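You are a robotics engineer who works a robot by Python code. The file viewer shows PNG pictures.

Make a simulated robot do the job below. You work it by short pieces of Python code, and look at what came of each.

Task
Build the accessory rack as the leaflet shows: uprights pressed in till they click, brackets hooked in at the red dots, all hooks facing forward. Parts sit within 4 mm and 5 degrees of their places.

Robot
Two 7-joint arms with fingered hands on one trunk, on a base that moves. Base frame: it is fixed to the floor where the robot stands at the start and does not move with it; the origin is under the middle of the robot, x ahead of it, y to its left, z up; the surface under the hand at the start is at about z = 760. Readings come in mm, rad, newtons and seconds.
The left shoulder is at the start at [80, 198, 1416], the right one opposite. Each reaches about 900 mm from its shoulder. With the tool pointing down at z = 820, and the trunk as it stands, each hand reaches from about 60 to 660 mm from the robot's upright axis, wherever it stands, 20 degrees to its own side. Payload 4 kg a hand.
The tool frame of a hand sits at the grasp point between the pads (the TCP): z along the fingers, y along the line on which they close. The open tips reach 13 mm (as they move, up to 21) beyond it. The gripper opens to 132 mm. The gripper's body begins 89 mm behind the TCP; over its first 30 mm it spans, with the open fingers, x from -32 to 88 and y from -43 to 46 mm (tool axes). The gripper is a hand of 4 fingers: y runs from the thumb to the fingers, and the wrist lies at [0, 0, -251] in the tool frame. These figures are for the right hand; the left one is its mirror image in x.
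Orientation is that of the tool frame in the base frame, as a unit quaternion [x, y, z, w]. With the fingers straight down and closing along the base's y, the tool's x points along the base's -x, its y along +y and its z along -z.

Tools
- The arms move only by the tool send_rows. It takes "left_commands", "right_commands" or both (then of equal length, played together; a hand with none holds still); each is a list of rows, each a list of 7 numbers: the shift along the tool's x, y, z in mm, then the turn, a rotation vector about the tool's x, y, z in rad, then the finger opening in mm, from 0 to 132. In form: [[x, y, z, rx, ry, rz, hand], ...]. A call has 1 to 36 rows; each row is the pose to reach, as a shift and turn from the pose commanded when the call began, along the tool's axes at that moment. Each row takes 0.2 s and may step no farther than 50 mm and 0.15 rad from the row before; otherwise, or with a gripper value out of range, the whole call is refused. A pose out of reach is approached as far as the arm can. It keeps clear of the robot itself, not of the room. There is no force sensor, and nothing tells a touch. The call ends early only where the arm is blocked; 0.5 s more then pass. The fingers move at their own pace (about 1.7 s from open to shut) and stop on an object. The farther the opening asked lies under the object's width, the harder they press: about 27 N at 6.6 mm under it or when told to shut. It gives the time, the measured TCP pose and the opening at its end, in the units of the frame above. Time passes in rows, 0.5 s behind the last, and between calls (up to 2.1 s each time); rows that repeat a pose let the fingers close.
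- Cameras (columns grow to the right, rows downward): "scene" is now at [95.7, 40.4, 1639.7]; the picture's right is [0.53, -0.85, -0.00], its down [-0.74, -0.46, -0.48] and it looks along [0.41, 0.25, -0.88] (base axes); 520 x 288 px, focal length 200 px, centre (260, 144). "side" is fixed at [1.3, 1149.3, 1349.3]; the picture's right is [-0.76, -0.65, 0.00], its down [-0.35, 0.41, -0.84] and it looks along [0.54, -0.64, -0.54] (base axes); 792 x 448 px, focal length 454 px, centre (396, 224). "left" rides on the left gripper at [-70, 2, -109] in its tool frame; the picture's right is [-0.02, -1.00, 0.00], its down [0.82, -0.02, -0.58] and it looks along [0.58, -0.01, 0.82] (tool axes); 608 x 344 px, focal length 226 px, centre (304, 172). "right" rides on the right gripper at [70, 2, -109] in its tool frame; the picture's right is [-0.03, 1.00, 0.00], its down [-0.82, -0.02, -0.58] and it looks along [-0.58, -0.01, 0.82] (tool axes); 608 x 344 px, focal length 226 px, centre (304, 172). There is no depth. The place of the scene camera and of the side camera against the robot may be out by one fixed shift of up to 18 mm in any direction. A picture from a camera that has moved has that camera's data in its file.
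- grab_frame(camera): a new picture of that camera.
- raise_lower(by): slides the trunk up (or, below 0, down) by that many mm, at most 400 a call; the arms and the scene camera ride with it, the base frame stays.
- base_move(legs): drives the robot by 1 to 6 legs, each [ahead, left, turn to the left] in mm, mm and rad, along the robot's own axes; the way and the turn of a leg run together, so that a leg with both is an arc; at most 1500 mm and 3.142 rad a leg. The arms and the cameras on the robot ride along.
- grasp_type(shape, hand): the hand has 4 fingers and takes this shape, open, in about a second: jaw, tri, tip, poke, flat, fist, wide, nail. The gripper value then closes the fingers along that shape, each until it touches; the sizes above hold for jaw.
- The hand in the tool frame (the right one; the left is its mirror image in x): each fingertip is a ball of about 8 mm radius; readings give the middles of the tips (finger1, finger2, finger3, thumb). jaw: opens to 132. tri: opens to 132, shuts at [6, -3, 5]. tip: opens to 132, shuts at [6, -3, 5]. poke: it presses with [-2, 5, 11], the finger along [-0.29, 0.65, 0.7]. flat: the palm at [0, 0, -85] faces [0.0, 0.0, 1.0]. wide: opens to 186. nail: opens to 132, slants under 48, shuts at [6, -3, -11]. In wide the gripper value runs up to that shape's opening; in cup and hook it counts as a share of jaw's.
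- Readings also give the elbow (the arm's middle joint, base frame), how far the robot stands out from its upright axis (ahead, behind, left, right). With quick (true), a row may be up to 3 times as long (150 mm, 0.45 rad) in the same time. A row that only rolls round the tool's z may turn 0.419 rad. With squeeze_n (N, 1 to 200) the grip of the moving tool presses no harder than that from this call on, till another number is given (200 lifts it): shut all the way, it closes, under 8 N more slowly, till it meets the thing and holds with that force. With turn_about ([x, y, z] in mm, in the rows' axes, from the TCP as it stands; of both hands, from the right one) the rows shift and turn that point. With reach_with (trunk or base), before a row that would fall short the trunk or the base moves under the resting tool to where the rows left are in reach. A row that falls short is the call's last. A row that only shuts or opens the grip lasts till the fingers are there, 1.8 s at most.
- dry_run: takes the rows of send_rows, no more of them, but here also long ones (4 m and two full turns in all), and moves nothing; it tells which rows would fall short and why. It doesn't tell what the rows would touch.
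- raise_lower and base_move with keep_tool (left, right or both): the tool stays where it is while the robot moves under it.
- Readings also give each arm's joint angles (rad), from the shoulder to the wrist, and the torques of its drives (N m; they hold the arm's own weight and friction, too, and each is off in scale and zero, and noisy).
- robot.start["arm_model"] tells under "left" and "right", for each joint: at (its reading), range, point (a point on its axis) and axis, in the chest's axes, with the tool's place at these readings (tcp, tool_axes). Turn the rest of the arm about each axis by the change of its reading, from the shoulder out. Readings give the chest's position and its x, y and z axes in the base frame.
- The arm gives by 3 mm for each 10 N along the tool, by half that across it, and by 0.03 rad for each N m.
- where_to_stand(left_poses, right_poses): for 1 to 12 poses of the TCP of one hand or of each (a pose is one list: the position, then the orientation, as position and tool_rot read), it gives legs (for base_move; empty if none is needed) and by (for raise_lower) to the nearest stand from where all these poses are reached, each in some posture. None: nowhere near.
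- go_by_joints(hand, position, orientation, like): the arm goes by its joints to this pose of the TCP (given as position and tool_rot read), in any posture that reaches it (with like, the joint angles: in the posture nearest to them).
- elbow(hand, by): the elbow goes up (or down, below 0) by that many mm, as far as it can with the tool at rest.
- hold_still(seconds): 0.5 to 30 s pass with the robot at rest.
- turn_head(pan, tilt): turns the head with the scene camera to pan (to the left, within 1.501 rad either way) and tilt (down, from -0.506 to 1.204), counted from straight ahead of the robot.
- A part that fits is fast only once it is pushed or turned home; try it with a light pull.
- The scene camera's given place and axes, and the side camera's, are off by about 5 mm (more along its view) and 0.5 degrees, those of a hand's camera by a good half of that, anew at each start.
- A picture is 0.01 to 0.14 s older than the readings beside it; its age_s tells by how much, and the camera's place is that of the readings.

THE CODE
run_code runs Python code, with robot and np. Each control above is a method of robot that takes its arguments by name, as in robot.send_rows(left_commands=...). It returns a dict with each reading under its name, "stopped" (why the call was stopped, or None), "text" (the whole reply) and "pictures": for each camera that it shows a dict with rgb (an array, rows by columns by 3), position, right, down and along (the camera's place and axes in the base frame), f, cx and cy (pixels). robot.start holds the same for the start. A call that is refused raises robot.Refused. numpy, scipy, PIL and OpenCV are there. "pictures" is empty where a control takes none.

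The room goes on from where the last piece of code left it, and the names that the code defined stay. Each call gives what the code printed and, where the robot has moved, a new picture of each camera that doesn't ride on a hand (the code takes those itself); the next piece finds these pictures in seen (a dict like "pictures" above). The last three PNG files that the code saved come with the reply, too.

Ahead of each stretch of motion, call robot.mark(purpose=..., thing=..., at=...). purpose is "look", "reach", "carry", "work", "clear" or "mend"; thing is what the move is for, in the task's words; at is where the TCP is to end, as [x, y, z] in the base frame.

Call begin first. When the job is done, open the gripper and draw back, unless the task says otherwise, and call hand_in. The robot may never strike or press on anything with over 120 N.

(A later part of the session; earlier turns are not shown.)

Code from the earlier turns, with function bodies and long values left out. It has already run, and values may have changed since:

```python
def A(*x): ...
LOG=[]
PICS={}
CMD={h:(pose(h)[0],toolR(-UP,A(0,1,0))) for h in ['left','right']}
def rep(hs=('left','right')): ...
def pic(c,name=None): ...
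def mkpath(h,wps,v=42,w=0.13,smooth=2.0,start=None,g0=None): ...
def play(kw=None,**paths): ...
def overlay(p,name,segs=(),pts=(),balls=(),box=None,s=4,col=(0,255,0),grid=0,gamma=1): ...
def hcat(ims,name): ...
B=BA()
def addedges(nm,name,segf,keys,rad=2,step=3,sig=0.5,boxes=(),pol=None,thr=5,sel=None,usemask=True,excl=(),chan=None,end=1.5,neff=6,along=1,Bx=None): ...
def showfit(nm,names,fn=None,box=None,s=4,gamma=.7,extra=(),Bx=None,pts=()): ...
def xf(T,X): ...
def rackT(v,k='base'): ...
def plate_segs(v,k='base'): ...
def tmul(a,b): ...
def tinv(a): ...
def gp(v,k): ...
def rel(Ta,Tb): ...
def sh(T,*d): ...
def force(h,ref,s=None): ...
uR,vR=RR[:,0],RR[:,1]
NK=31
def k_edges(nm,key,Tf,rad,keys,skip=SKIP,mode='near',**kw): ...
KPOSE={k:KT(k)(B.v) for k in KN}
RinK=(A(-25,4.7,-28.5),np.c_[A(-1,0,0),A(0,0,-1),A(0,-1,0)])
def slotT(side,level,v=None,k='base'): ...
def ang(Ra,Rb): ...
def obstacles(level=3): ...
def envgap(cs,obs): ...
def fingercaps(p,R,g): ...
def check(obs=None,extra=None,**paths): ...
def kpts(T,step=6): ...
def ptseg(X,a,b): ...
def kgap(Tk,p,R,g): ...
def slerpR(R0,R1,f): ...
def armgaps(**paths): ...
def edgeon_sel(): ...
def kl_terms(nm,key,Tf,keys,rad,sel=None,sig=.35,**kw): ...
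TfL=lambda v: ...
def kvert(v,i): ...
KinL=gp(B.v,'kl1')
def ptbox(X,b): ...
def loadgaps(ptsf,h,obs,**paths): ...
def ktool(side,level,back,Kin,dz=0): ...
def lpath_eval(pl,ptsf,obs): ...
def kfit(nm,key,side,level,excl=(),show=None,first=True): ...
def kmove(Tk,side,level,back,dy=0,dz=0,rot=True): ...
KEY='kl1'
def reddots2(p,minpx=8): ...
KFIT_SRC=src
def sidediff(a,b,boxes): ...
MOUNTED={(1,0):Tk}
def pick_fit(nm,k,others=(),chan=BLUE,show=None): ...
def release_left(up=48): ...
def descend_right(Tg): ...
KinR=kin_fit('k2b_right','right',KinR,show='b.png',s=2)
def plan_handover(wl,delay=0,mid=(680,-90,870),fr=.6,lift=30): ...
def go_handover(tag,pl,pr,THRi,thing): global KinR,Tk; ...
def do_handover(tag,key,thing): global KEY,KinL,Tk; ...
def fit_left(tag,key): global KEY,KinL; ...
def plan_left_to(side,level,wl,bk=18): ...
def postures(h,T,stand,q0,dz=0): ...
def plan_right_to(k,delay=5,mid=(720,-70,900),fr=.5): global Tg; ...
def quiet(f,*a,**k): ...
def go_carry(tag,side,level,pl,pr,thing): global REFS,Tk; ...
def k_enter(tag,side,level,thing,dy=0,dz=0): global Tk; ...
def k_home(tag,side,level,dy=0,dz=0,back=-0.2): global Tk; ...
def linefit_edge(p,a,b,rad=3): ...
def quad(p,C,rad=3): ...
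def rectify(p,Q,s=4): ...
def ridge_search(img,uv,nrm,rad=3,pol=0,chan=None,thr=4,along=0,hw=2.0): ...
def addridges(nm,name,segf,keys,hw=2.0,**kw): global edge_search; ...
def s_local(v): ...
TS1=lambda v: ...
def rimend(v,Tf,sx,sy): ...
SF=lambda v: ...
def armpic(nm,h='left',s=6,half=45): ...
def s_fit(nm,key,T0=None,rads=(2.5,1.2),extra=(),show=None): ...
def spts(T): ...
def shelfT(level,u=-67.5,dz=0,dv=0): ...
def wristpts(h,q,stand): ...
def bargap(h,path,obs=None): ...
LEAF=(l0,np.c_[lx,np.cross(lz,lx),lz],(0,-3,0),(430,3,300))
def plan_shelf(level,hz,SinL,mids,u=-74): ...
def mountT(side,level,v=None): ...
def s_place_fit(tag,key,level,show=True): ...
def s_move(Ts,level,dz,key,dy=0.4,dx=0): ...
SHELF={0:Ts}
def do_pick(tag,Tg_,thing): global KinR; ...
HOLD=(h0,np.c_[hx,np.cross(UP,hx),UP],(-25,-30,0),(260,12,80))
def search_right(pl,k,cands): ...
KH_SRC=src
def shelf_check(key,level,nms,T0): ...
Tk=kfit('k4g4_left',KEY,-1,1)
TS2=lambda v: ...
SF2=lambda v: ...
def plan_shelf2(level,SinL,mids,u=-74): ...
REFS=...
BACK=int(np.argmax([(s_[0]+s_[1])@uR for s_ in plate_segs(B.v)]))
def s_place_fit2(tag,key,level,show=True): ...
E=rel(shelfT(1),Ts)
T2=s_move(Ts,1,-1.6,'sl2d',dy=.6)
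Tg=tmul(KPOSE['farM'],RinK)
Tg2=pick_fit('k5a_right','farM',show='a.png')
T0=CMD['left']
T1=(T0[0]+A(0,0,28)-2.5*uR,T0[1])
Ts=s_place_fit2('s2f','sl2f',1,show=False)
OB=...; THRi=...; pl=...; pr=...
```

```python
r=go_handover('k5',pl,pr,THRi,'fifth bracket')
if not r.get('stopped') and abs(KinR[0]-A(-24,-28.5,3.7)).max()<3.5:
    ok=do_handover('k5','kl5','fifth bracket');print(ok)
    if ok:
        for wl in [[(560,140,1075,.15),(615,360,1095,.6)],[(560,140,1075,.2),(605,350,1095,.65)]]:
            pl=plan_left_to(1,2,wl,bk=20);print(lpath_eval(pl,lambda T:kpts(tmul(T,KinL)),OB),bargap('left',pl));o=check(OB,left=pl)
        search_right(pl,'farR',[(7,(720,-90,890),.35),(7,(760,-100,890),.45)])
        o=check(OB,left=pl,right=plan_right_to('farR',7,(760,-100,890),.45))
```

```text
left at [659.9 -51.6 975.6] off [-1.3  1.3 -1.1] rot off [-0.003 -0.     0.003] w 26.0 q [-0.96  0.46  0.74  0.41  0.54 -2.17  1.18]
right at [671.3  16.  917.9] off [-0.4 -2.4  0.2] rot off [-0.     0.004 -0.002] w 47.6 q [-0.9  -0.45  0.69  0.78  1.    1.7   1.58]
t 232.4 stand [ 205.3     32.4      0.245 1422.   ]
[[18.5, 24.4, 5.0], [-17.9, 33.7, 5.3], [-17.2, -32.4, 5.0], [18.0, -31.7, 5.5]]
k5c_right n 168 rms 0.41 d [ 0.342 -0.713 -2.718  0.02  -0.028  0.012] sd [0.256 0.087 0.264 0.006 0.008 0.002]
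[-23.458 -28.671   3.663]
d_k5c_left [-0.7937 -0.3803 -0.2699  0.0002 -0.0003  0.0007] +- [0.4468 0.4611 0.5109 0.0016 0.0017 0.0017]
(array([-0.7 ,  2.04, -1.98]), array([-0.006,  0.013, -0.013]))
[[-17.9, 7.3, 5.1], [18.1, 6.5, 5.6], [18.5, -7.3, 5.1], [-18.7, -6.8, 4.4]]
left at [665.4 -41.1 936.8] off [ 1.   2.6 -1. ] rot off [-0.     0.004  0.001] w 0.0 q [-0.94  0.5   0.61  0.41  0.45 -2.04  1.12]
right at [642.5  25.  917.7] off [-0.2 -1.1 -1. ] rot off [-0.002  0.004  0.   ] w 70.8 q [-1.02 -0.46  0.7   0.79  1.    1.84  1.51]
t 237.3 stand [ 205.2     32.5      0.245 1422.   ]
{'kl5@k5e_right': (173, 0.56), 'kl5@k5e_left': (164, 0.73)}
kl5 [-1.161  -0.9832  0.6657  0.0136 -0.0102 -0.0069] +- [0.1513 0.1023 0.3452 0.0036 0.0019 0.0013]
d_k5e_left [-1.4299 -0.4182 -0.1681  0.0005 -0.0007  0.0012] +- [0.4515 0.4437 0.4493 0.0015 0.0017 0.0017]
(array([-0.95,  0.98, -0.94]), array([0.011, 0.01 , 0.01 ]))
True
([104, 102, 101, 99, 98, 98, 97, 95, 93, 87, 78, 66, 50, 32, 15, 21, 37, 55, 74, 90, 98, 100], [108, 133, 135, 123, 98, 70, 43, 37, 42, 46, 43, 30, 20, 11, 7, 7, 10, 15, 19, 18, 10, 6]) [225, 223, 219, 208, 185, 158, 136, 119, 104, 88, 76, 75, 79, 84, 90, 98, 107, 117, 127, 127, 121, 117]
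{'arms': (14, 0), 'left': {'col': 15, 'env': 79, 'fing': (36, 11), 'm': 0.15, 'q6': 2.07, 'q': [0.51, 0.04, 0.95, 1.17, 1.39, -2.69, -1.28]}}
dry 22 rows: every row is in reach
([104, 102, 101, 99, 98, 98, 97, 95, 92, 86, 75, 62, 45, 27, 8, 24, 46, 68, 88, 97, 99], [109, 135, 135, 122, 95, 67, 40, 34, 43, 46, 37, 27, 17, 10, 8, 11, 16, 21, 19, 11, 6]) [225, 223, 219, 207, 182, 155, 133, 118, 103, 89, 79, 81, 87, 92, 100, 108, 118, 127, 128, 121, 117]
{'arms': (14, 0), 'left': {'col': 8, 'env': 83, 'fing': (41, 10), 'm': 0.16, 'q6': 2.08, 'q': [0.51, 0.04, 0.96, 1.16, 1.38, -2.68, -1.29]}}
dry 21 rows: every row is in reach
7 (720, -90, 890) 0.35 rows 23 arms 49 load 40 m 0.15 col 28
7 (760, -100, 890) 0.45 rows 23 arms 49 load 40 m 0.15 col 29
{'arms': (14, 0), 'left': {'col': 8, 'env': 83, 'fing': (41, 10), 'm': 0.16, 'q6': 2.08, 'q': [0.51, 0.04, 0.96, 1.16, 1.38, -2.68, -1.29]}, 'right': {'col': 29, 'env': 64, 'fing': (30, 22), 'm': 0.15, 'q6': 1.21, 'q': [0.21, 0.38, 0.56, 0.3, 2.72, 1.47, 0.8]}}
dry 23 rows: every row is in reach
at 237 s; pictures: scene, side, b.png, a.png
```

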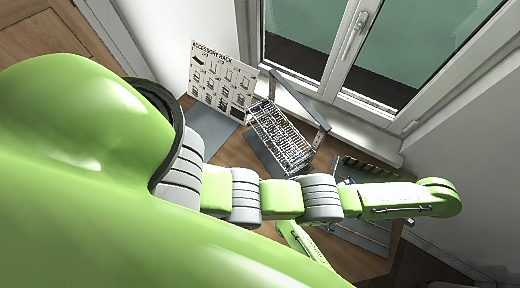

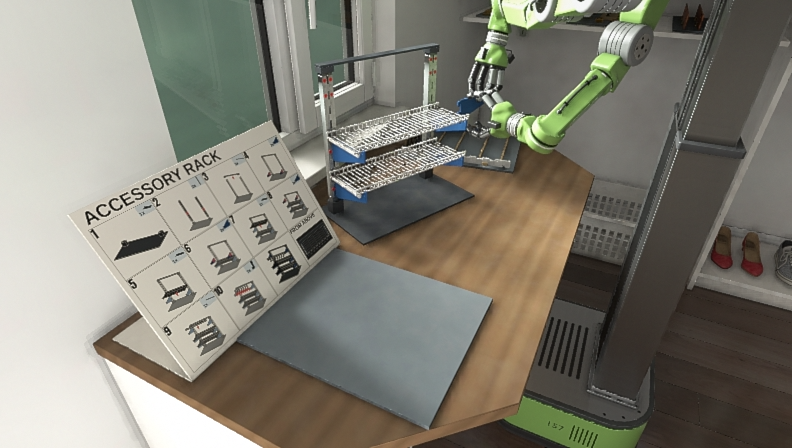

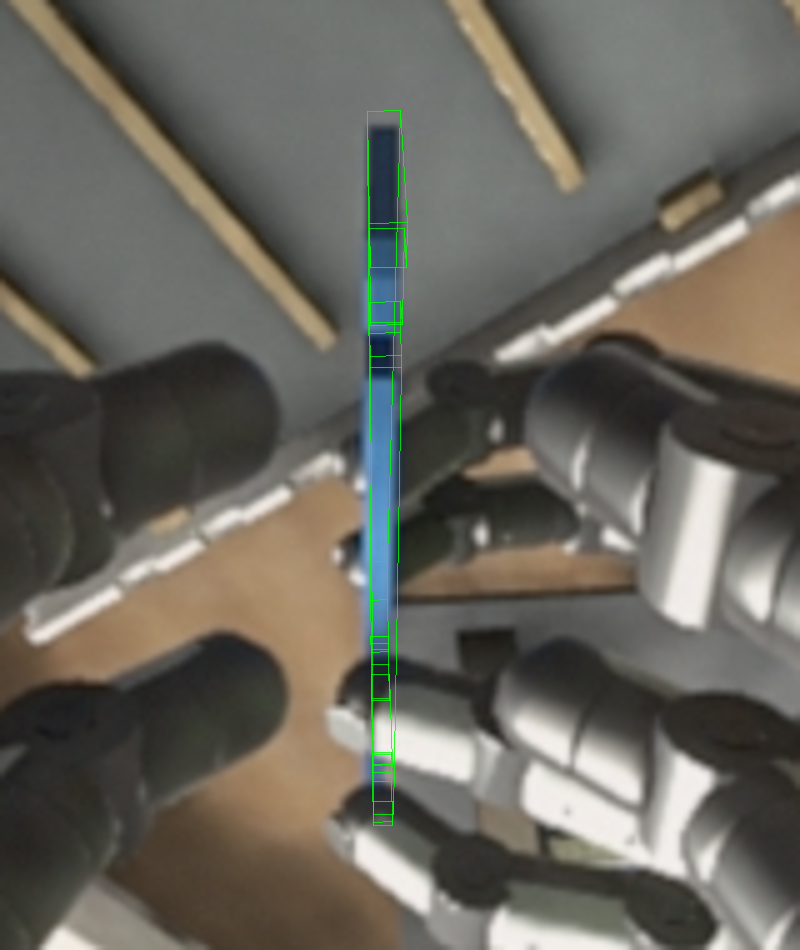

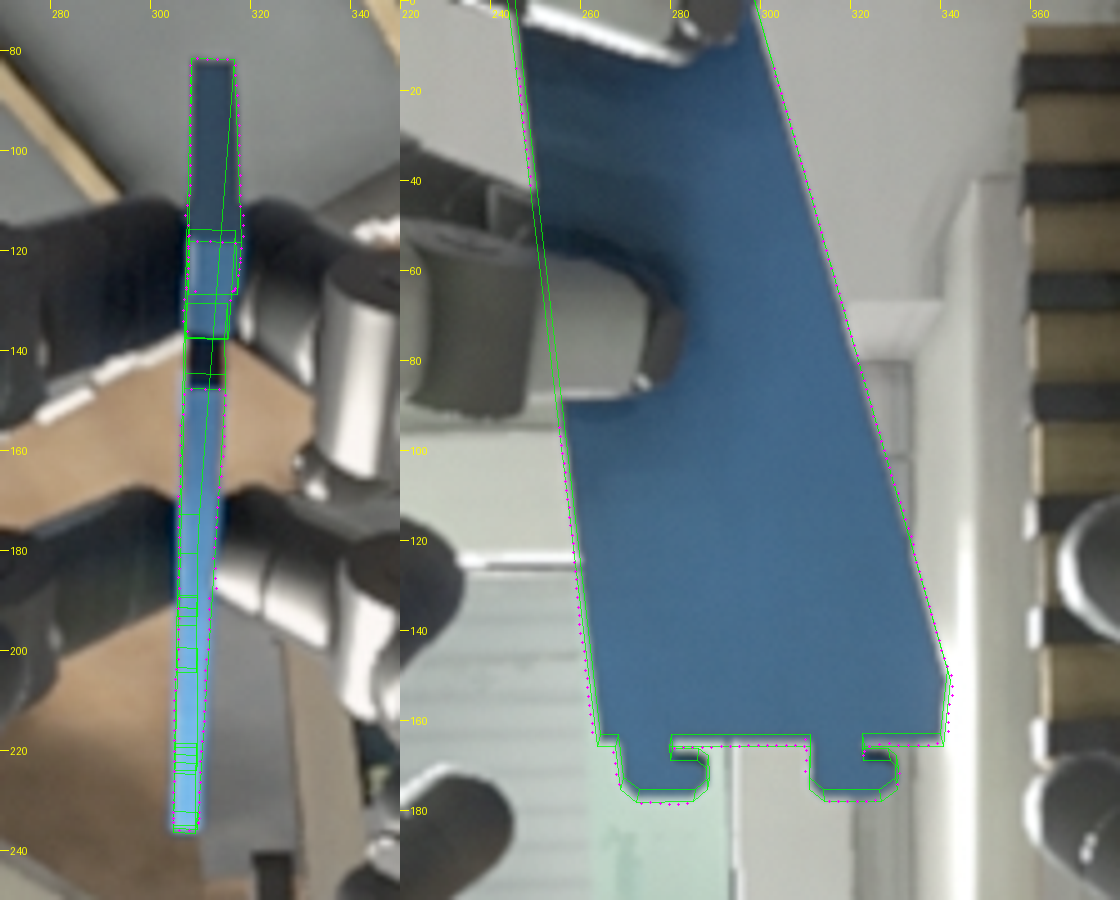

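```python
pl=plan_left_to(1,2,[(560,140,1062,.15),(615,360,1066,.6)],bk=24);print(lpath_eval(pl,lambda T:kpts(tmul(T,KinL)),OB))
pr=plan_right_to('farR',7,(760,-100,890),.45)
o=check(OB,left=pl+[pl[-1]]*6,right=pr+[(sh(Tg,0,0,-z)[0],Tg[1],66) for z in(20,10,0,-2)])
```

```text
([104, 102, 101, 99, 98, 98, 97, 95, 92, 86, 77, 64, 47, 30, 12, 20, 36, 53, 71, 85, 93, 95], [108, 135, 135, 123, 98, 67, 42, 31, 29, 31, 32, 32, 33, 34, 31, 28, 25, 24, 23, 21, 10, 6])
{'arms': (14, 0), 'left': {'col': 12, 'env': 69, 'fing': (35, 11), 'm': 0.2, 'q6': 2.07, 'q': [0.51, 0.01, 1.01, 1.12, 1.35, -2.64, -1.33]}, 'right': {'col': 29, 'env': 39, 'fing': (29, 24), 'm': 0.09, 'q6': 1.21, 'q': [0.21, 0.55, 0.31, 0.25, 2.77, 1.31, 0.86]}}
dry 28 rows: every row is in reach
at 237 s; pictures: scene, side
```

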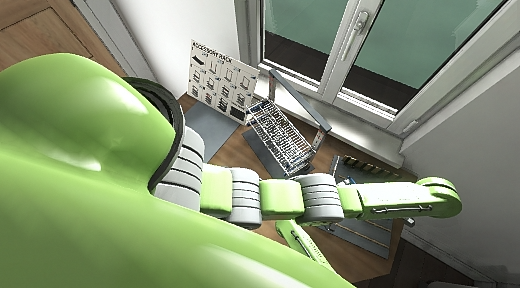

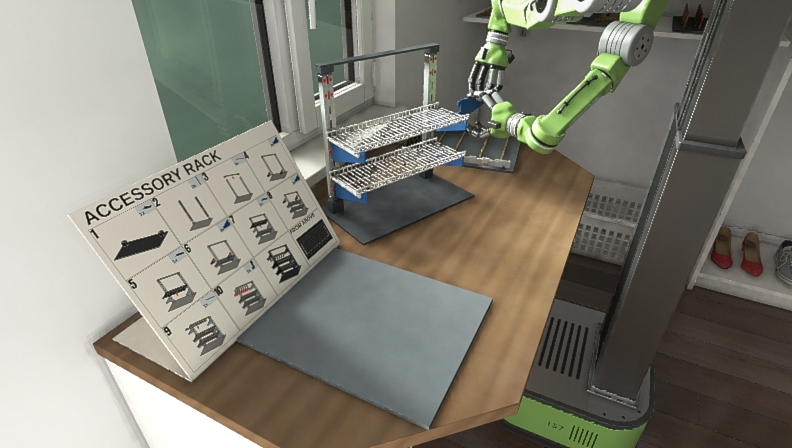

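```python
go_carry('k5',1,2,pl,pr,'fifth bracket to the top dots of the left upright')
```

```text
{'arms': (14, 0), 'left': {'col': 12, 'env': 69, 'fing': (35, 11), 'm': 0.2, 'q6': 2.07, 'q': [0.51, 0.01, 1.01, 1.12, 1.35, -2.64, -1.33]}, 'right': {'col': 29, 'env': 64, 'fing': (30, 22), 'm': 0.15, 'q6': 1.21, 'q': [0.21, 0.38, 0.56, 0.3, 2.72, 1.47, 0.8]}}
dry 23 rows: every row is in reach
load-env [108, 135, 135, 123, 98, 67, 42, 31, 29, 31, 32, 32, 33, 34, 31, 28, 25, 24, 23, 21, 10, 6, 6]
load-arm [23, 23, 21, 23, 28, 35, 45, 71, 89, 96, 108, 148, 208, 269, 326, 383, 440, 486, 530, 565, 578, 580, 580]
left at [ 620.   525.6 1092.2] off [-1.1 -0.8 -0.7] rot off [ 0.001 -0.004 -0.002] w 0.0 q [ 0.51 -0.02  1.07  1.09  1.33 -2.62 -1.35]
right at [ 824.8 -122.3  812.6] off [-1.7 -1.2 -0.3] rot off [-0.001  0.004  0.005] w 71.0 q [0.21 0.37 0.56 0.33 2.71 1.5  0.78]
t 243.1 stand [ 205.3     35.6      0.245 1420.8  ]
{'UP+1@k5f_left': (43, 0.8), 'UP-1@k5f_left': (100, 0.77), 'dots-1@k5f_left': (4, 0.26), 'dots1@k5f_left': (8, 0.98), 'kl5@k5f_left': (136, 0.61)}
d_k5f_left [-0.7893 -0.803   0.686   0.0006  0.0013  0.0024] +- [0.4742 0.1242 0.2807 0.0013 0.0015 0.0015]
kl5 [-1.1048 -1.0494  0.7028  0.01   -0.0106 -0.0086] +- [0.0613 0.0667 0.07   0.0028 0.001  0.001 ]
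bracket in slot frame [-21.11  -1.54   1.14] [-0.002 -0.002  0.002] upper tab end [-10.09  -1.54   1.16] lower [-10.03  -1.61   1.16]
at 243 s; pictures: scene, side, a.png, b.png
```

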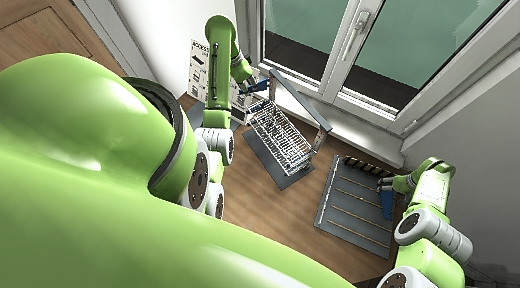

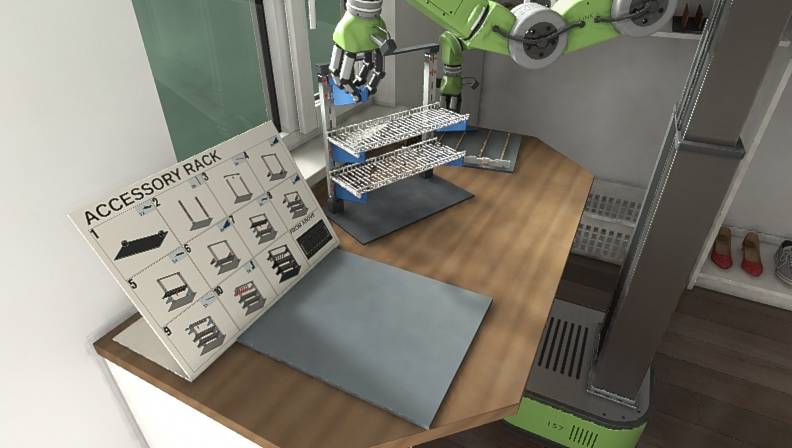

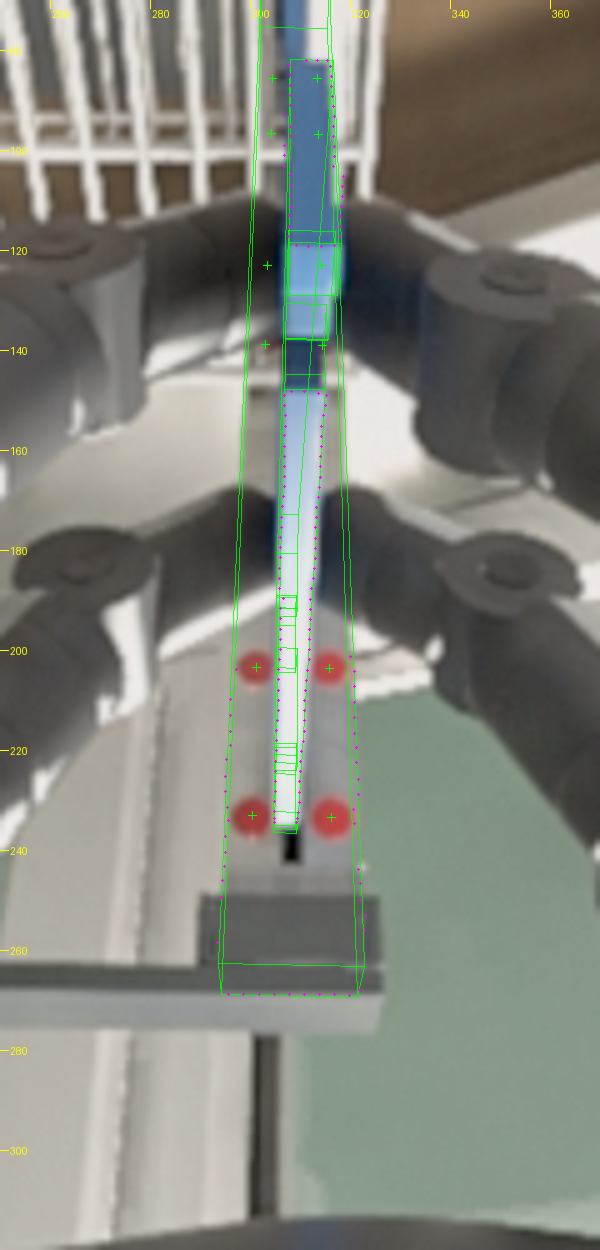

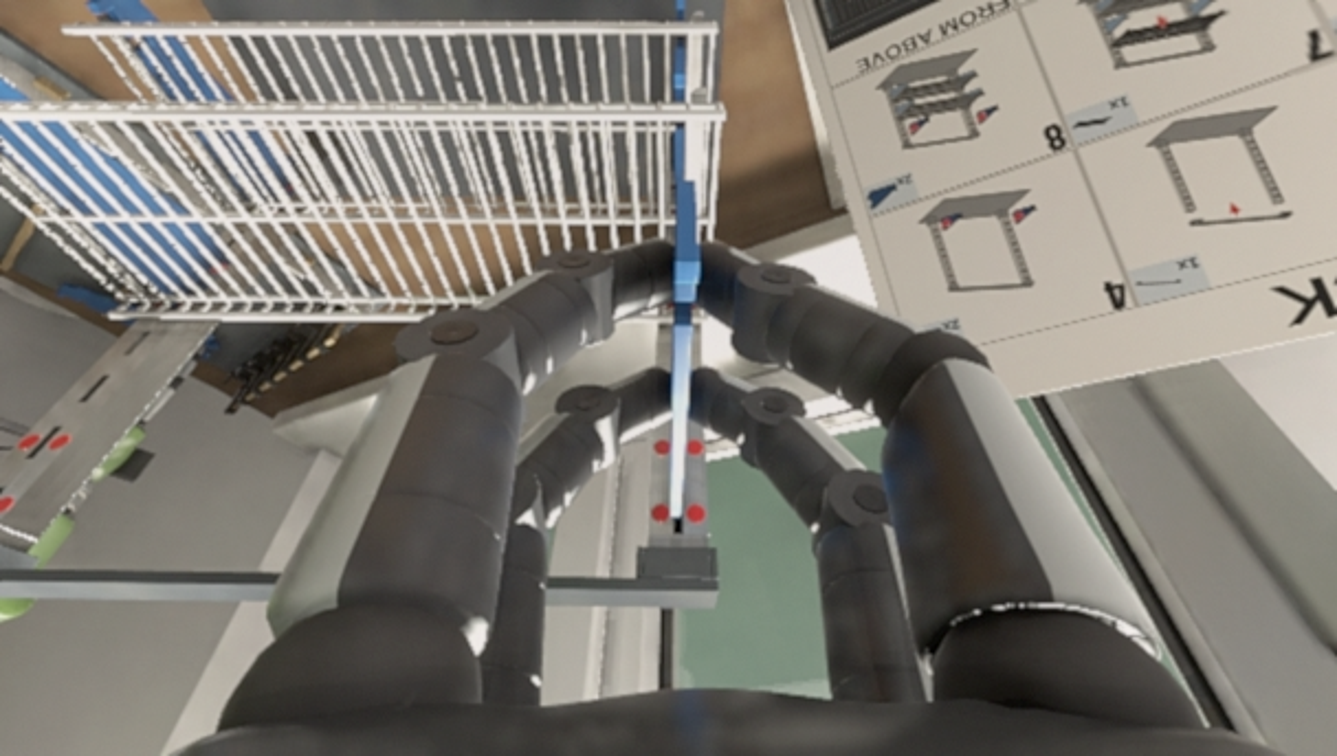

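```python
KFIT_SRC=KFIT_SRC.replace("excl=list(excl)+[(0,0,608,190)])","excl=list(excl)+[(0,0,608,190)]+([(0,244,608,344)] if level==2 else []),top=False)").replace("dots=False,excl=list(excl))","dots=False,excl=list(excl),top=False)");exec(KFIT_SRC)
def k_enter2(tag,side,level,thing,c0=-.25):
    global Tk,REFS
    robot.mark(purpose='work',thing=thing,at=kmove(Tk,side,level,0,0,-7.7,rot=False)[0].tolist())
    T1=kmove(Tk,side,level,12.8,c0,-.2,rot=False)
    r=play(left=[((CMD['left'][0]*.35+T1[0]*.65),T1[1],0),(*T1,0)]);REFS=LOG[-1]
    pic('left',tag+'g0_left');Tk=quiet(kfit,tag+'g0_left',KEY,side,level);E=tmul(tinv(slotT(side,level)),Tk);e=E[1]@A(11,0,-26)+E[0]+A(0,0,26);print('before',e.round(2))
    T2=kmove(Tk,side,level,9.6,c0,-.2,rot=False);T2a=(T2[0]-2.2*uR,T2[1])
    r=play(left=[(*T2a,0),(*T2,0)]);F=force('left',REFS);print('F',F)
    pic('left',tag+'g_left');Tk=quiet(kfit,tag+'g_left',KEY,side,level);E=tmul(tinv(slotT(side,level)),Tk);e=E[1]@A(11,0,-26)+E[0]+A(0,0,26);print('after',e.round(2))
    hcat([overlay(B.cam(tag+x+'_left'),None,s=8,gamma=.8,box=(270,180,340,280)) for x in('g0','g')],'b.png');return F,e
F,e=k_enter2('k5',1,2,'hook the fifth bracket into the left upright')
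```

```text
before [-0.72  0.05 -1.47]
F [-2.3 -1.4  1.2]
after [ 1.34 -0.31  0.29]
at 245 s; pictures: scene, side, b.png
```

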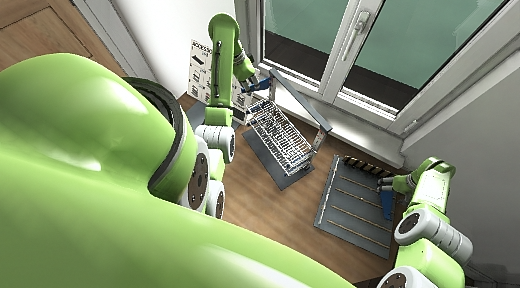

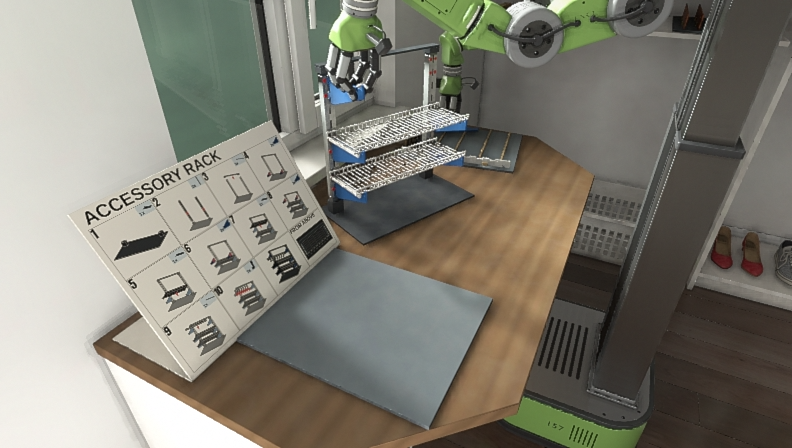

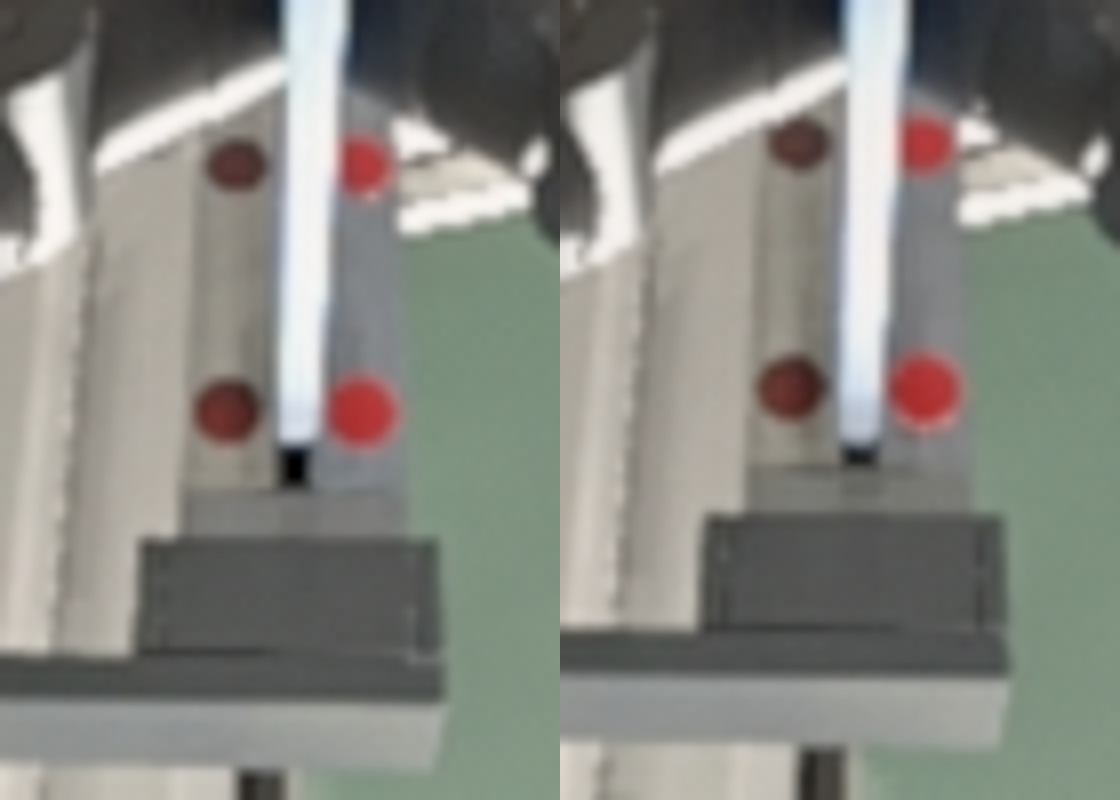

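```python
def k_probe(tag,side,level,dx=2.0):
    global Tk
    E0=tmul(tinv(slotT(side,level)),Tk);pC,RC=CMD['left']
    r=play(left=[(pC+dx*uR,RC,0)]);F=force('left',REFS)
    pic('left',tag+'p_left');Tk=quiet(kfit,tag+'p_left',KEY,side,level);E=tmul(tinv(slotT(side,level)),Tk);e=E[1]@A(11,0,-26)+E[0]+A(0,0,26);print('probe F',F,e.round(2));return F,e
KH_SRC=KH_SRC.replace("pC-3.2*uR","pC-2.6*uR");exec(KH_SRC)
F,e=k_probe('k5',1,2)
if e[0]>2.4 and abs(F@uR)<3.5:
    print(k_home('k5',1,2,dy=e[1]*.5-.1,dz=-.3,back=0.2))
    if 'k5j_side' in PICS: print(sidediff('k1e_side','k5j_side',[(310,55,326,100),(440,190,480,210)]))
```

```text
probe F [-2.  -1.2  1.4] [2.75 0.1  0.36]
F in [-1.7 -0.3  0.2]
in: [-0.04  0.4  -0.93]
F down [-1.7 -0.8  1.9]
down: [-0.51  0.5  -6.84] [-0.007 -0.003 -0.001]
F pull [ 2.6 -1.   3.6]
pull: [-1.2   0.12 -7.42] [-0.004 -0.009 -0.001]
left at [ 639.5  523.7 1084.3] off [1.1 0.2 1.3] rot off [ 0.    -0.009 -0.002] w 0.0 q [ 0.48  0.04  1.    1.09  1.27 -2.54 -1.38]
t 247.3 stand [ 206.1     33.9      0.245 1421.   ]
True
[(0.797, [-0.5799999833106995, 0.12999999523162842]), (0.931, [-0.17000000178813934, 0.17000000178813934])]
at 247 s; pictures: scene, side, a.png
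```

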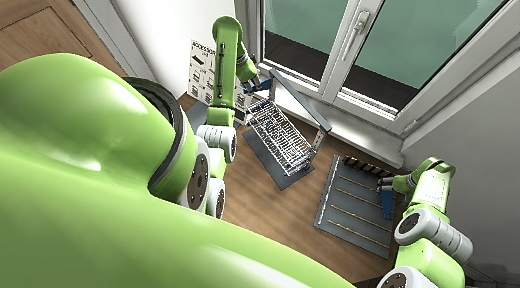

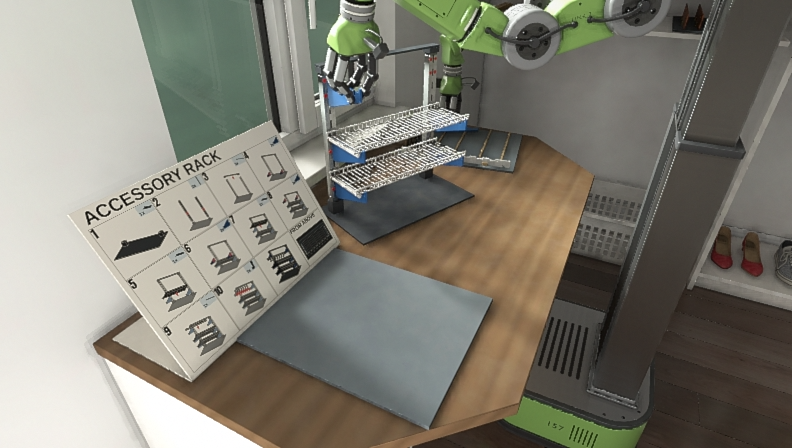

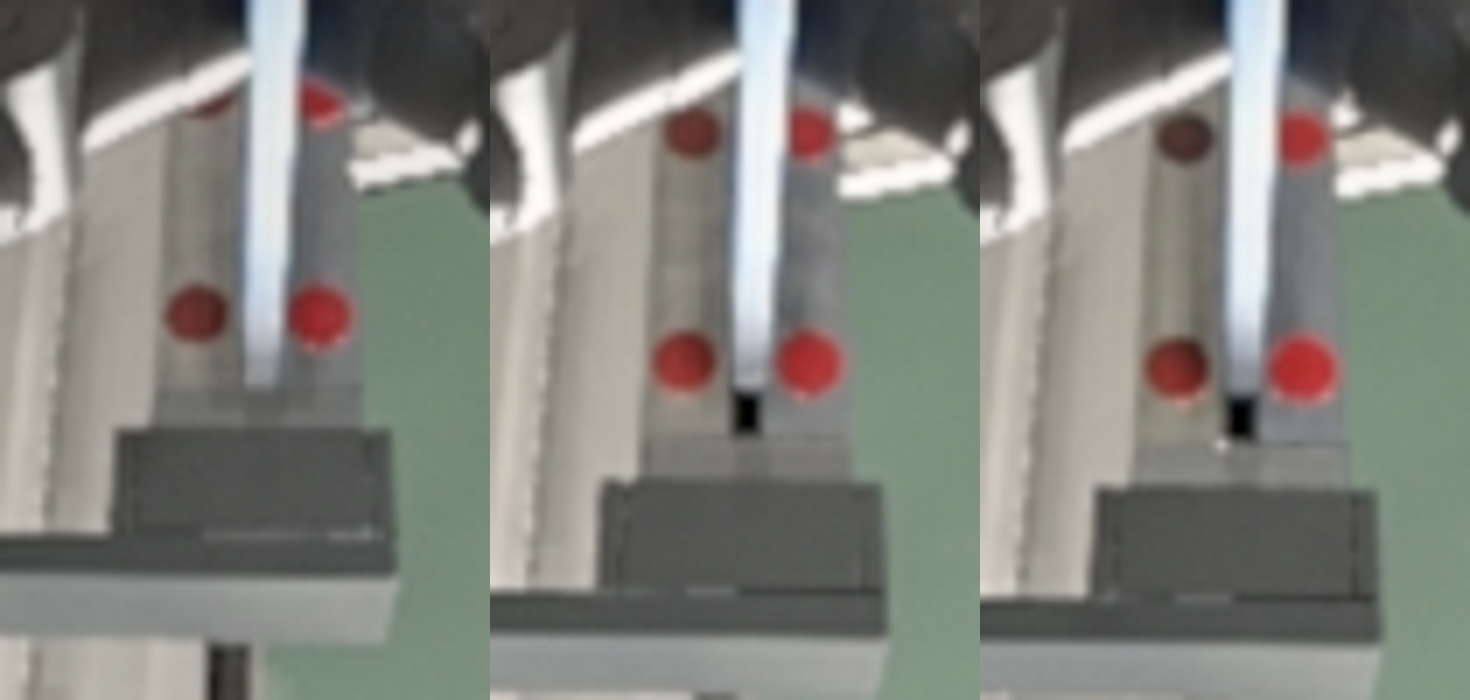

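```python
pic('right','k6a_right');Tg=tmul(KPOSE['farR'],RinK)
Tg2=pick_fit('k6a_right','farR',show='a.png');print(rel(Tg,Tg2))
pl=release_left(44);o=check(OB,left=pl,right=descend_right(Tg2));print([round(kgap(MOUNTED[(1,2)],*x),1) for x in pl])
if np.linalg.norm(rel(Tg,Tg2)[0])<3.5 and o['ok']:
    robot.mark(purpose='clear',thing='fifth bracket, hooked in',at=pl[-1][0].tolist())
    r=play(left=pl);pic('left','k6b_left');pic('side','k6b_side')
    do_pick('k6',Tg2,'sixth bracket')
    OB.insert(3,(*rackT(B.v),(-136,146,268),(0,154,334)))
    pl,pr,THRi,o,a=plan_handover([(615,455,1130,.1),(612,350,1095,.45),(562,160,1065,.85),(645,-30,1035,1)],mid=(745,-110,885),fr=.55,lift=35);print(bargap('left',pl),[round(envgap(fingercaps(*x),OB[:5])) for x in pl])
```

```text
{'KfarR@k6a_right': (213, 0.24)}
d_k6a_right [ 0.1433  0.079  -0.5725 -0.0001 -0.001  -0.001 ] +- [0.2402 0.1924 0.2357 0.0028 0.0028 0.0023]
KfarR [ 860.3294 -138.1586  777.7       0.3828] +- [0.1497 0.1543 3.     0.0023]
(array([-1.29,  0.8 , -1.28]), array([ 0.002, -0.004,  0.002]))
{'arms': (292, 0), 'left': {'col': 95, 'env': 92, 'fing': (56, 0), 'm': 0.17, 'q6': 2.54, 'q': [0.5, 0.01, 1.18, 0.98, 1.4, -2.69, -1.26]}, 'right': {'col': 149, 'env': 40, 'fing': (28, 3), 'm': 0.1, 'q6': 1.35, 'q': [0.21, 0.51, 0.35, 0.29, 2.76, 1.35, 0.85]}}
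dry 6 rows: every row is in reach
[np.float64(10.5), np.float64(10.3), np.float64(9.8), np.float64(13.3), np.float64(15.7)]
right at [ 828.3 -119.8  782.7] off [0.9 0.  0.5] rot off [ 0.002 -0.003  0.001] w 52.2 q [0.21 0.52 0.33 0.31 2.76 1.35 0.85]
t 251.9 stand [ 204.3     34.9      0.245 1424.6  ]
[[17.7, 26.6, 5.1], [-18.1, 35.7, 5.1], [-17.9, -36.2, 5.4], [17.4, -36.1, 5.1]]
k6b_right n 200 rms 0.27 d [ 1.702  0.441  1.468 -0.     0.011  0.01 ] sd [0.213 0.072 0.236 0.005 0.007 0.002]
[-23.298 -28.059   6.168]
{'arms': (29, 19), 'left': {'col': 6, 'env': 74, 'fing': (8, 0), 'm': 0.22, 'q6': 2.12, 'q': [-0.96, 0.49, 0.74, 0.33, 0.51, -2.12, 1.16]}, 'right': {'col': 28, 'env': 44, 'fing': (28, 0), 'm': 0.11, 'q6': 1.17, 'q': [-0.9, -0.44, 0.65, 0.81, 1.0, 1.68, 1.6]}}
dry 20 rows: every row is in reach
20 16 [295, 285, 274, 263, 260, 265, 270, 230, 182, 138, 97, 72, 65, 65, 61, 60, 53, 39, 31, 29]
load-env [23, 23, 27, 35, 46, 58, 74, 89, 104, 114, 121, 128, 134, 141, 145, 139, 139, 139, 139, 139]
load-arm [691, 662, 625, 590, 558, 523, 485, 446, 403, 357, 305, 247, 189, 137, 100, 80, 63, 37, 21, 18]
[136, 136, 132, 122, 110, 98, 87, 79, 73, 68, 73, 87, 103, 126, 154, 184, 210, 225, 232, 235] [8, 12, 39, 56, 48, 40, 34, 32, 30, 29, 40, 59, 78, 104, 133, 163, 190, 203, 209, 211]
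at 252 s; pictures: scene, side, a.png, b.png
```

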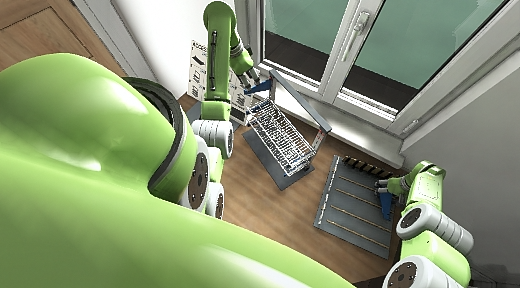

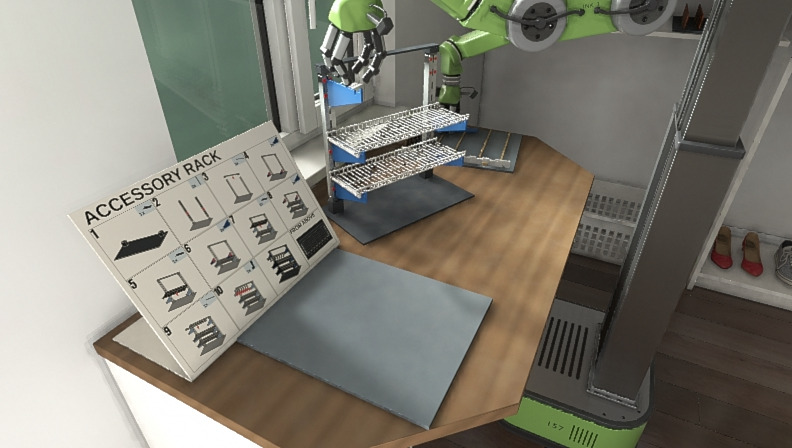

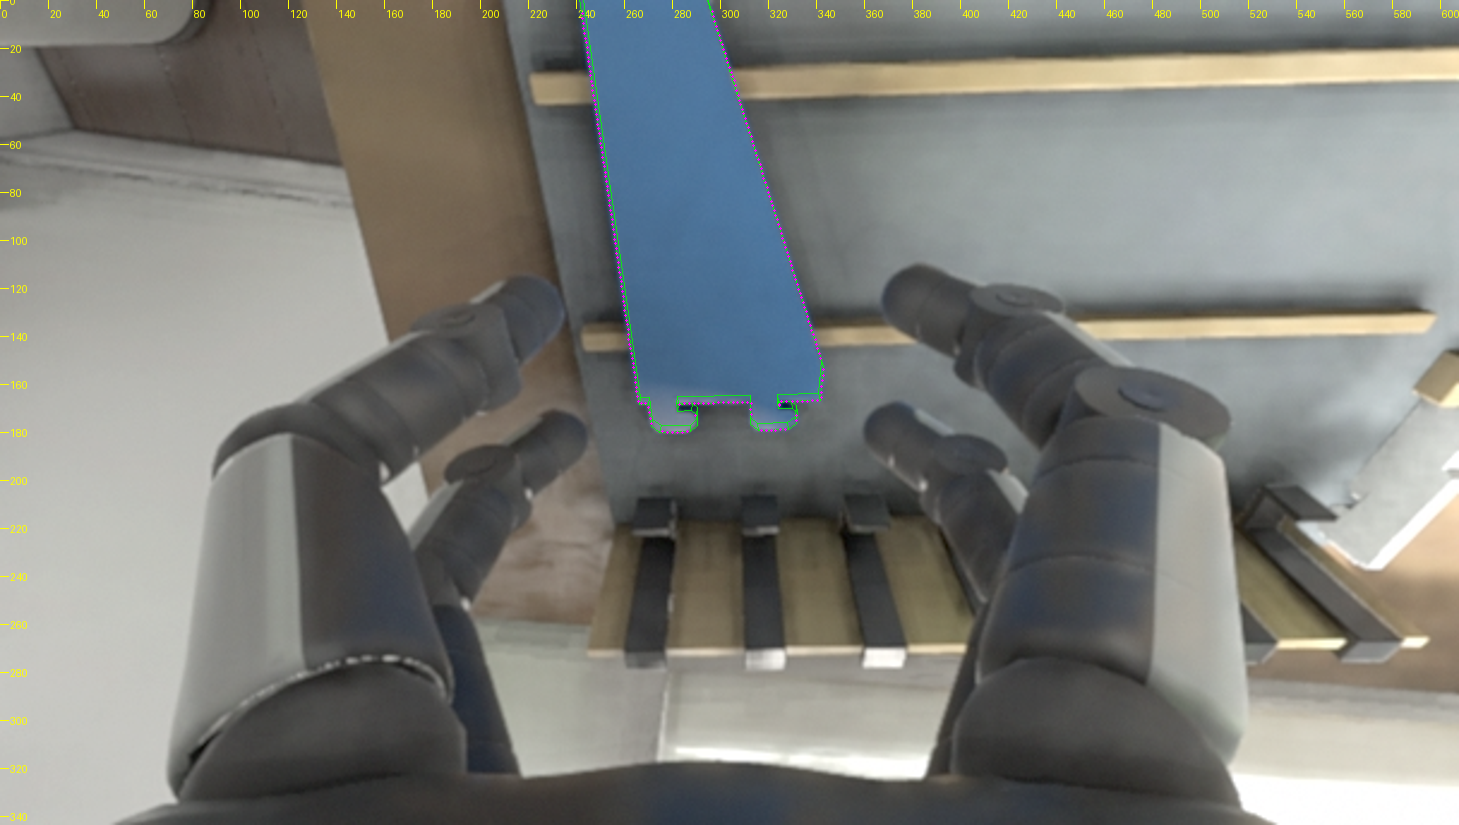

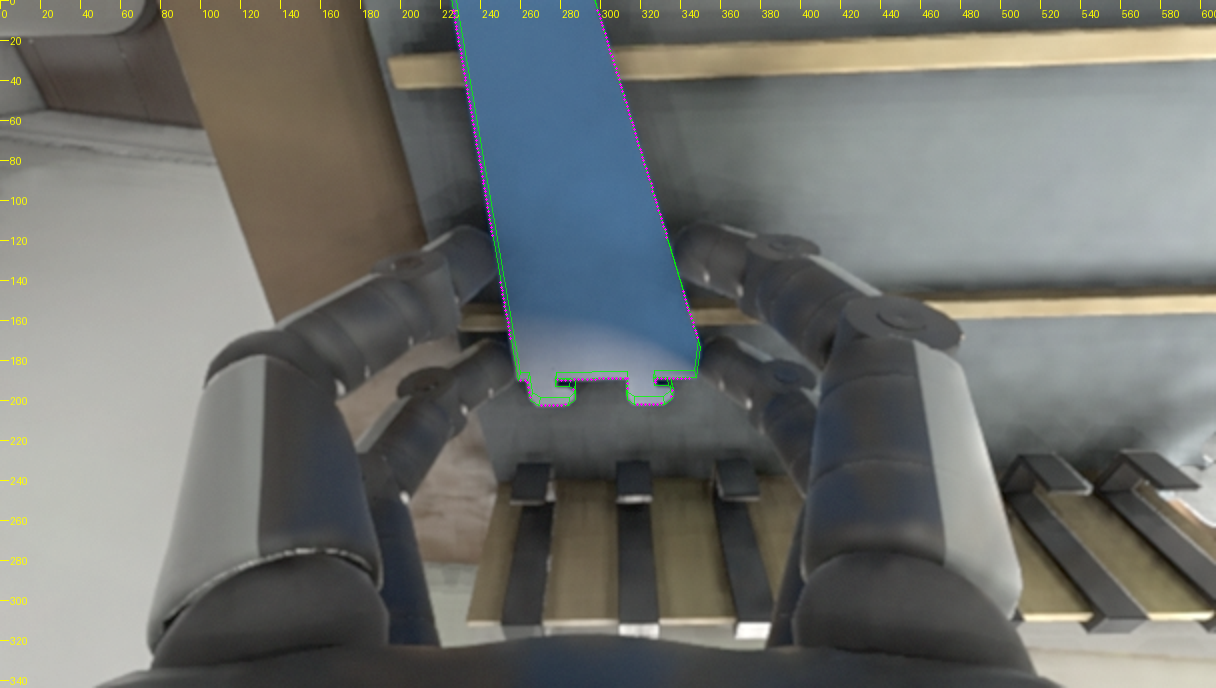

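```python
pl,pr,THRi,o,a=plan_handover([(620,455,1132,.15),(620,350,1095,.55),(565,160,1065,.88),(645,-30,1035,1)],mid=(745,-110,885),fr=.55,lift=35);fg=[round(envgap(fingercaps(*x),OB[:5])) for x in pl];print(fg)
if o['ok'] and o['left']['col']>8 and min(fg[2:])>15:
    r=go_handover('k6',pl,pr,THRi,'sixth bracket')
    if not r.get('stopped') and abs(KinR[0]-A(-24,-28.5,3.7)).max()<3.5:
        ok=do_handover('k6','kl6','sixth bracket');print(ok)
```

```text
{'arms': (29, 20), 'left': {'col': 9, 'env': 68, 'fing': (9, 0), 'm': 0.22, 'q6': 2.13, 'q': [-0.96, 0.49, 0.74, 0.34, 0.51, -2.13, 1.16]}, 'right': {'col': 28, 'env': 44, 'fing': (28, 0), 'm': 0.11, 'q6': 1.17, 'q': [-0.9, -0.44, 0.65, 0.81, 1.0, 1.68, 1.6]}}
dry 21 rows: every row is in reach
21 16 [295, 286, 275, 264, 260, 264, 272, 257, 216, 163, 122, 102, 81, 78, 68, 59, 59, 53, 39, 31, 29]
load-env [23, 23, 27, 35, 46, 58, 74, 89, 104, 114, 121, 128, 134, 141, 145, 139, 139, 139, 139, 139, 139]
load-arm [692, 662, 627, 595, 564, 532, 499, 465, 425, 376, 325, 268, 213, 161, 117, 94, 79, 62, 37, 21, 18]
[9, 12, 38, 50, 42, 34, 27, 23, 22, 21, 23, 38, 58, 79, 106, 135, 165, 191, 203, 209, 211]
left at [660.3 -53.1 977.4] off [-0.9 -0.2  0.7] rot off [-0.002  0.001  0.001] w 25.9 q [-0.96  0.46  0.77  0.37  0.54 -2.17  1.18]
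right at [671.7  17.1 917.8] off [-0.6 -1.8  0.4] rot off [-0.001  0.001 -0.   ] w 48.7 q [-0.9  -0.46  0.66  0.84  1.    1.68  1.58]
t 257.2 stand [ 204.8     32.7      0.245 1420.2  ]
[[17.7, 24.0, 4.8], [-18.2, 34.1, 5.5], [-18.0, -34.0, 4.5], [17.6, -32.8, 4.1]]
k6c_right n 169 rms 0.3 d [ 0.449 -0.691 -1.749  0.01  -0.004  0.016] sd [0.246 0.086 0.252 0.005 0.008 0.002]
[-22.849 -28.75    4.419]
d_k6c_left [-1.0248  0.2775 -0.1934  0.0005 -0.0003  0.0008] +- [0.4466 0.4642 0.5165 0.0017 0.0017 0.0017]
(array([-1.55,  2.04,  0.08]), array([-0.003,  0.015, -0.002]))
[[-17.4, 7.4, 4.2], [17.8, 6.0, 3.6], [18.2, -5.6, 3.9], [-17.9, -5.5, 3.5]]
left at [663.  -44.3 935.8] off [-1.3 -0.3  0.2] rot off [-0.001  0.003 -0.001] w 1.8 q [-0.95  0.5   0.64  0.38  0.45 -2.04  1.11]
right at [643.7  24.6 918.9] off [ 0.5 -1.8  0.5] rot off [-0.     0.003  0.002] w 71.3 q [-1.03 -0.47  0.67  0.85  1.    1.83  1.51]
t 262.3 stand [ 204.6     32.8      0.245 1420.2  ]
{'kl6@k6e_right': (171, 0.45), 'kl6@k6e_left': (165, 0.8)}
kl6 [ 0.1422 -0.0862 -0.7691  0.0116 -0.0046 -0.0045] +- [0.1495 0.1019 0.4354 0.0036 0.0022 0.0013]
d_k6e_left [-0.7877  0.3775 -0.0836 -0.0003 -0.0009  0.0008] +- [0.4507 0.4441 0.4587 0.0016 0.0017 0.0017]
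(array([-0.06,  0.09,  0.78]), array([0.01 , 0.005, 0.007]))
True
at 262 s; pictures: scene, side, b.png, a.png
```

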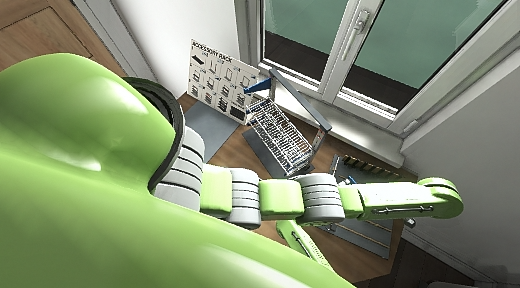

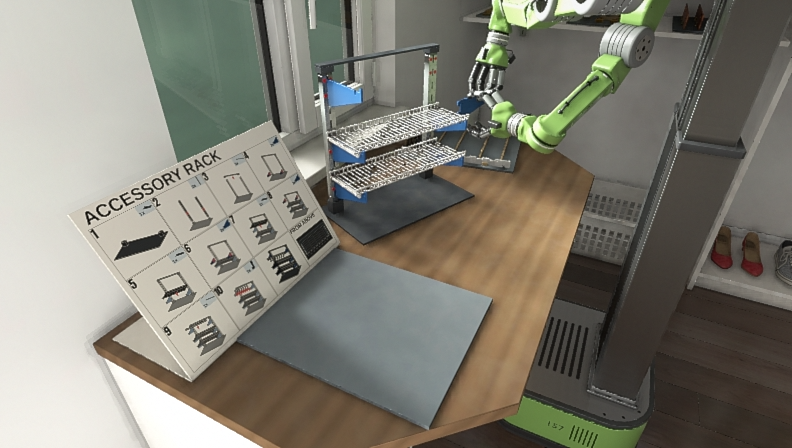

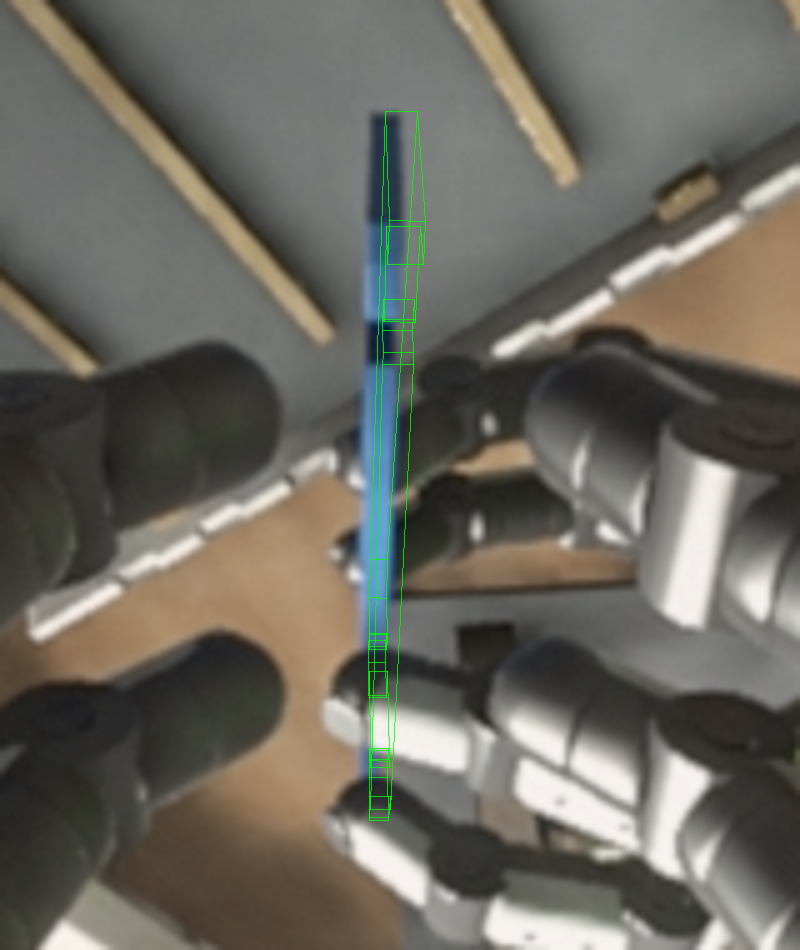

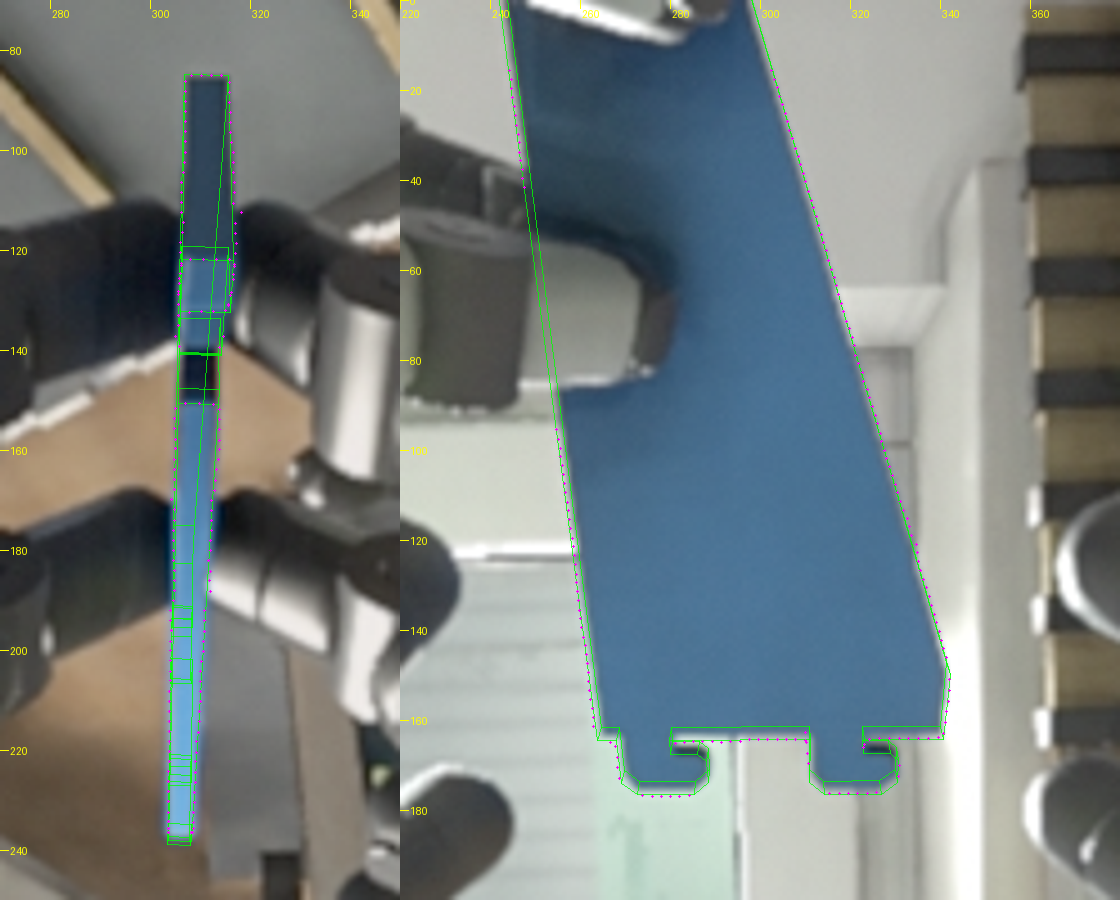

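```python
overlay(B.cam('k6e_left'),'a.png',s=2.5,grid=20,gamma=.8)
hcat([overlay(B.cam('k2f_left'),None,s=4,box=(0,30,200,200),grid=20),overlay(B.cam('k4f_left'),None,s=4,box=(60,0,260,170),grid=20)],'b.png')
avg=np.mean([PICS[k]['rgb'].astype(float) for k in ['start_side','a_side','b_side','c_side']],0)
overlay(dict(B.cam('k1c_side'),rgb=avg),'c.png',s=11,box=(390,108,530,180),grid=10)
```

```text
at 262 s; pictures: a.png, b.png, c.png
```

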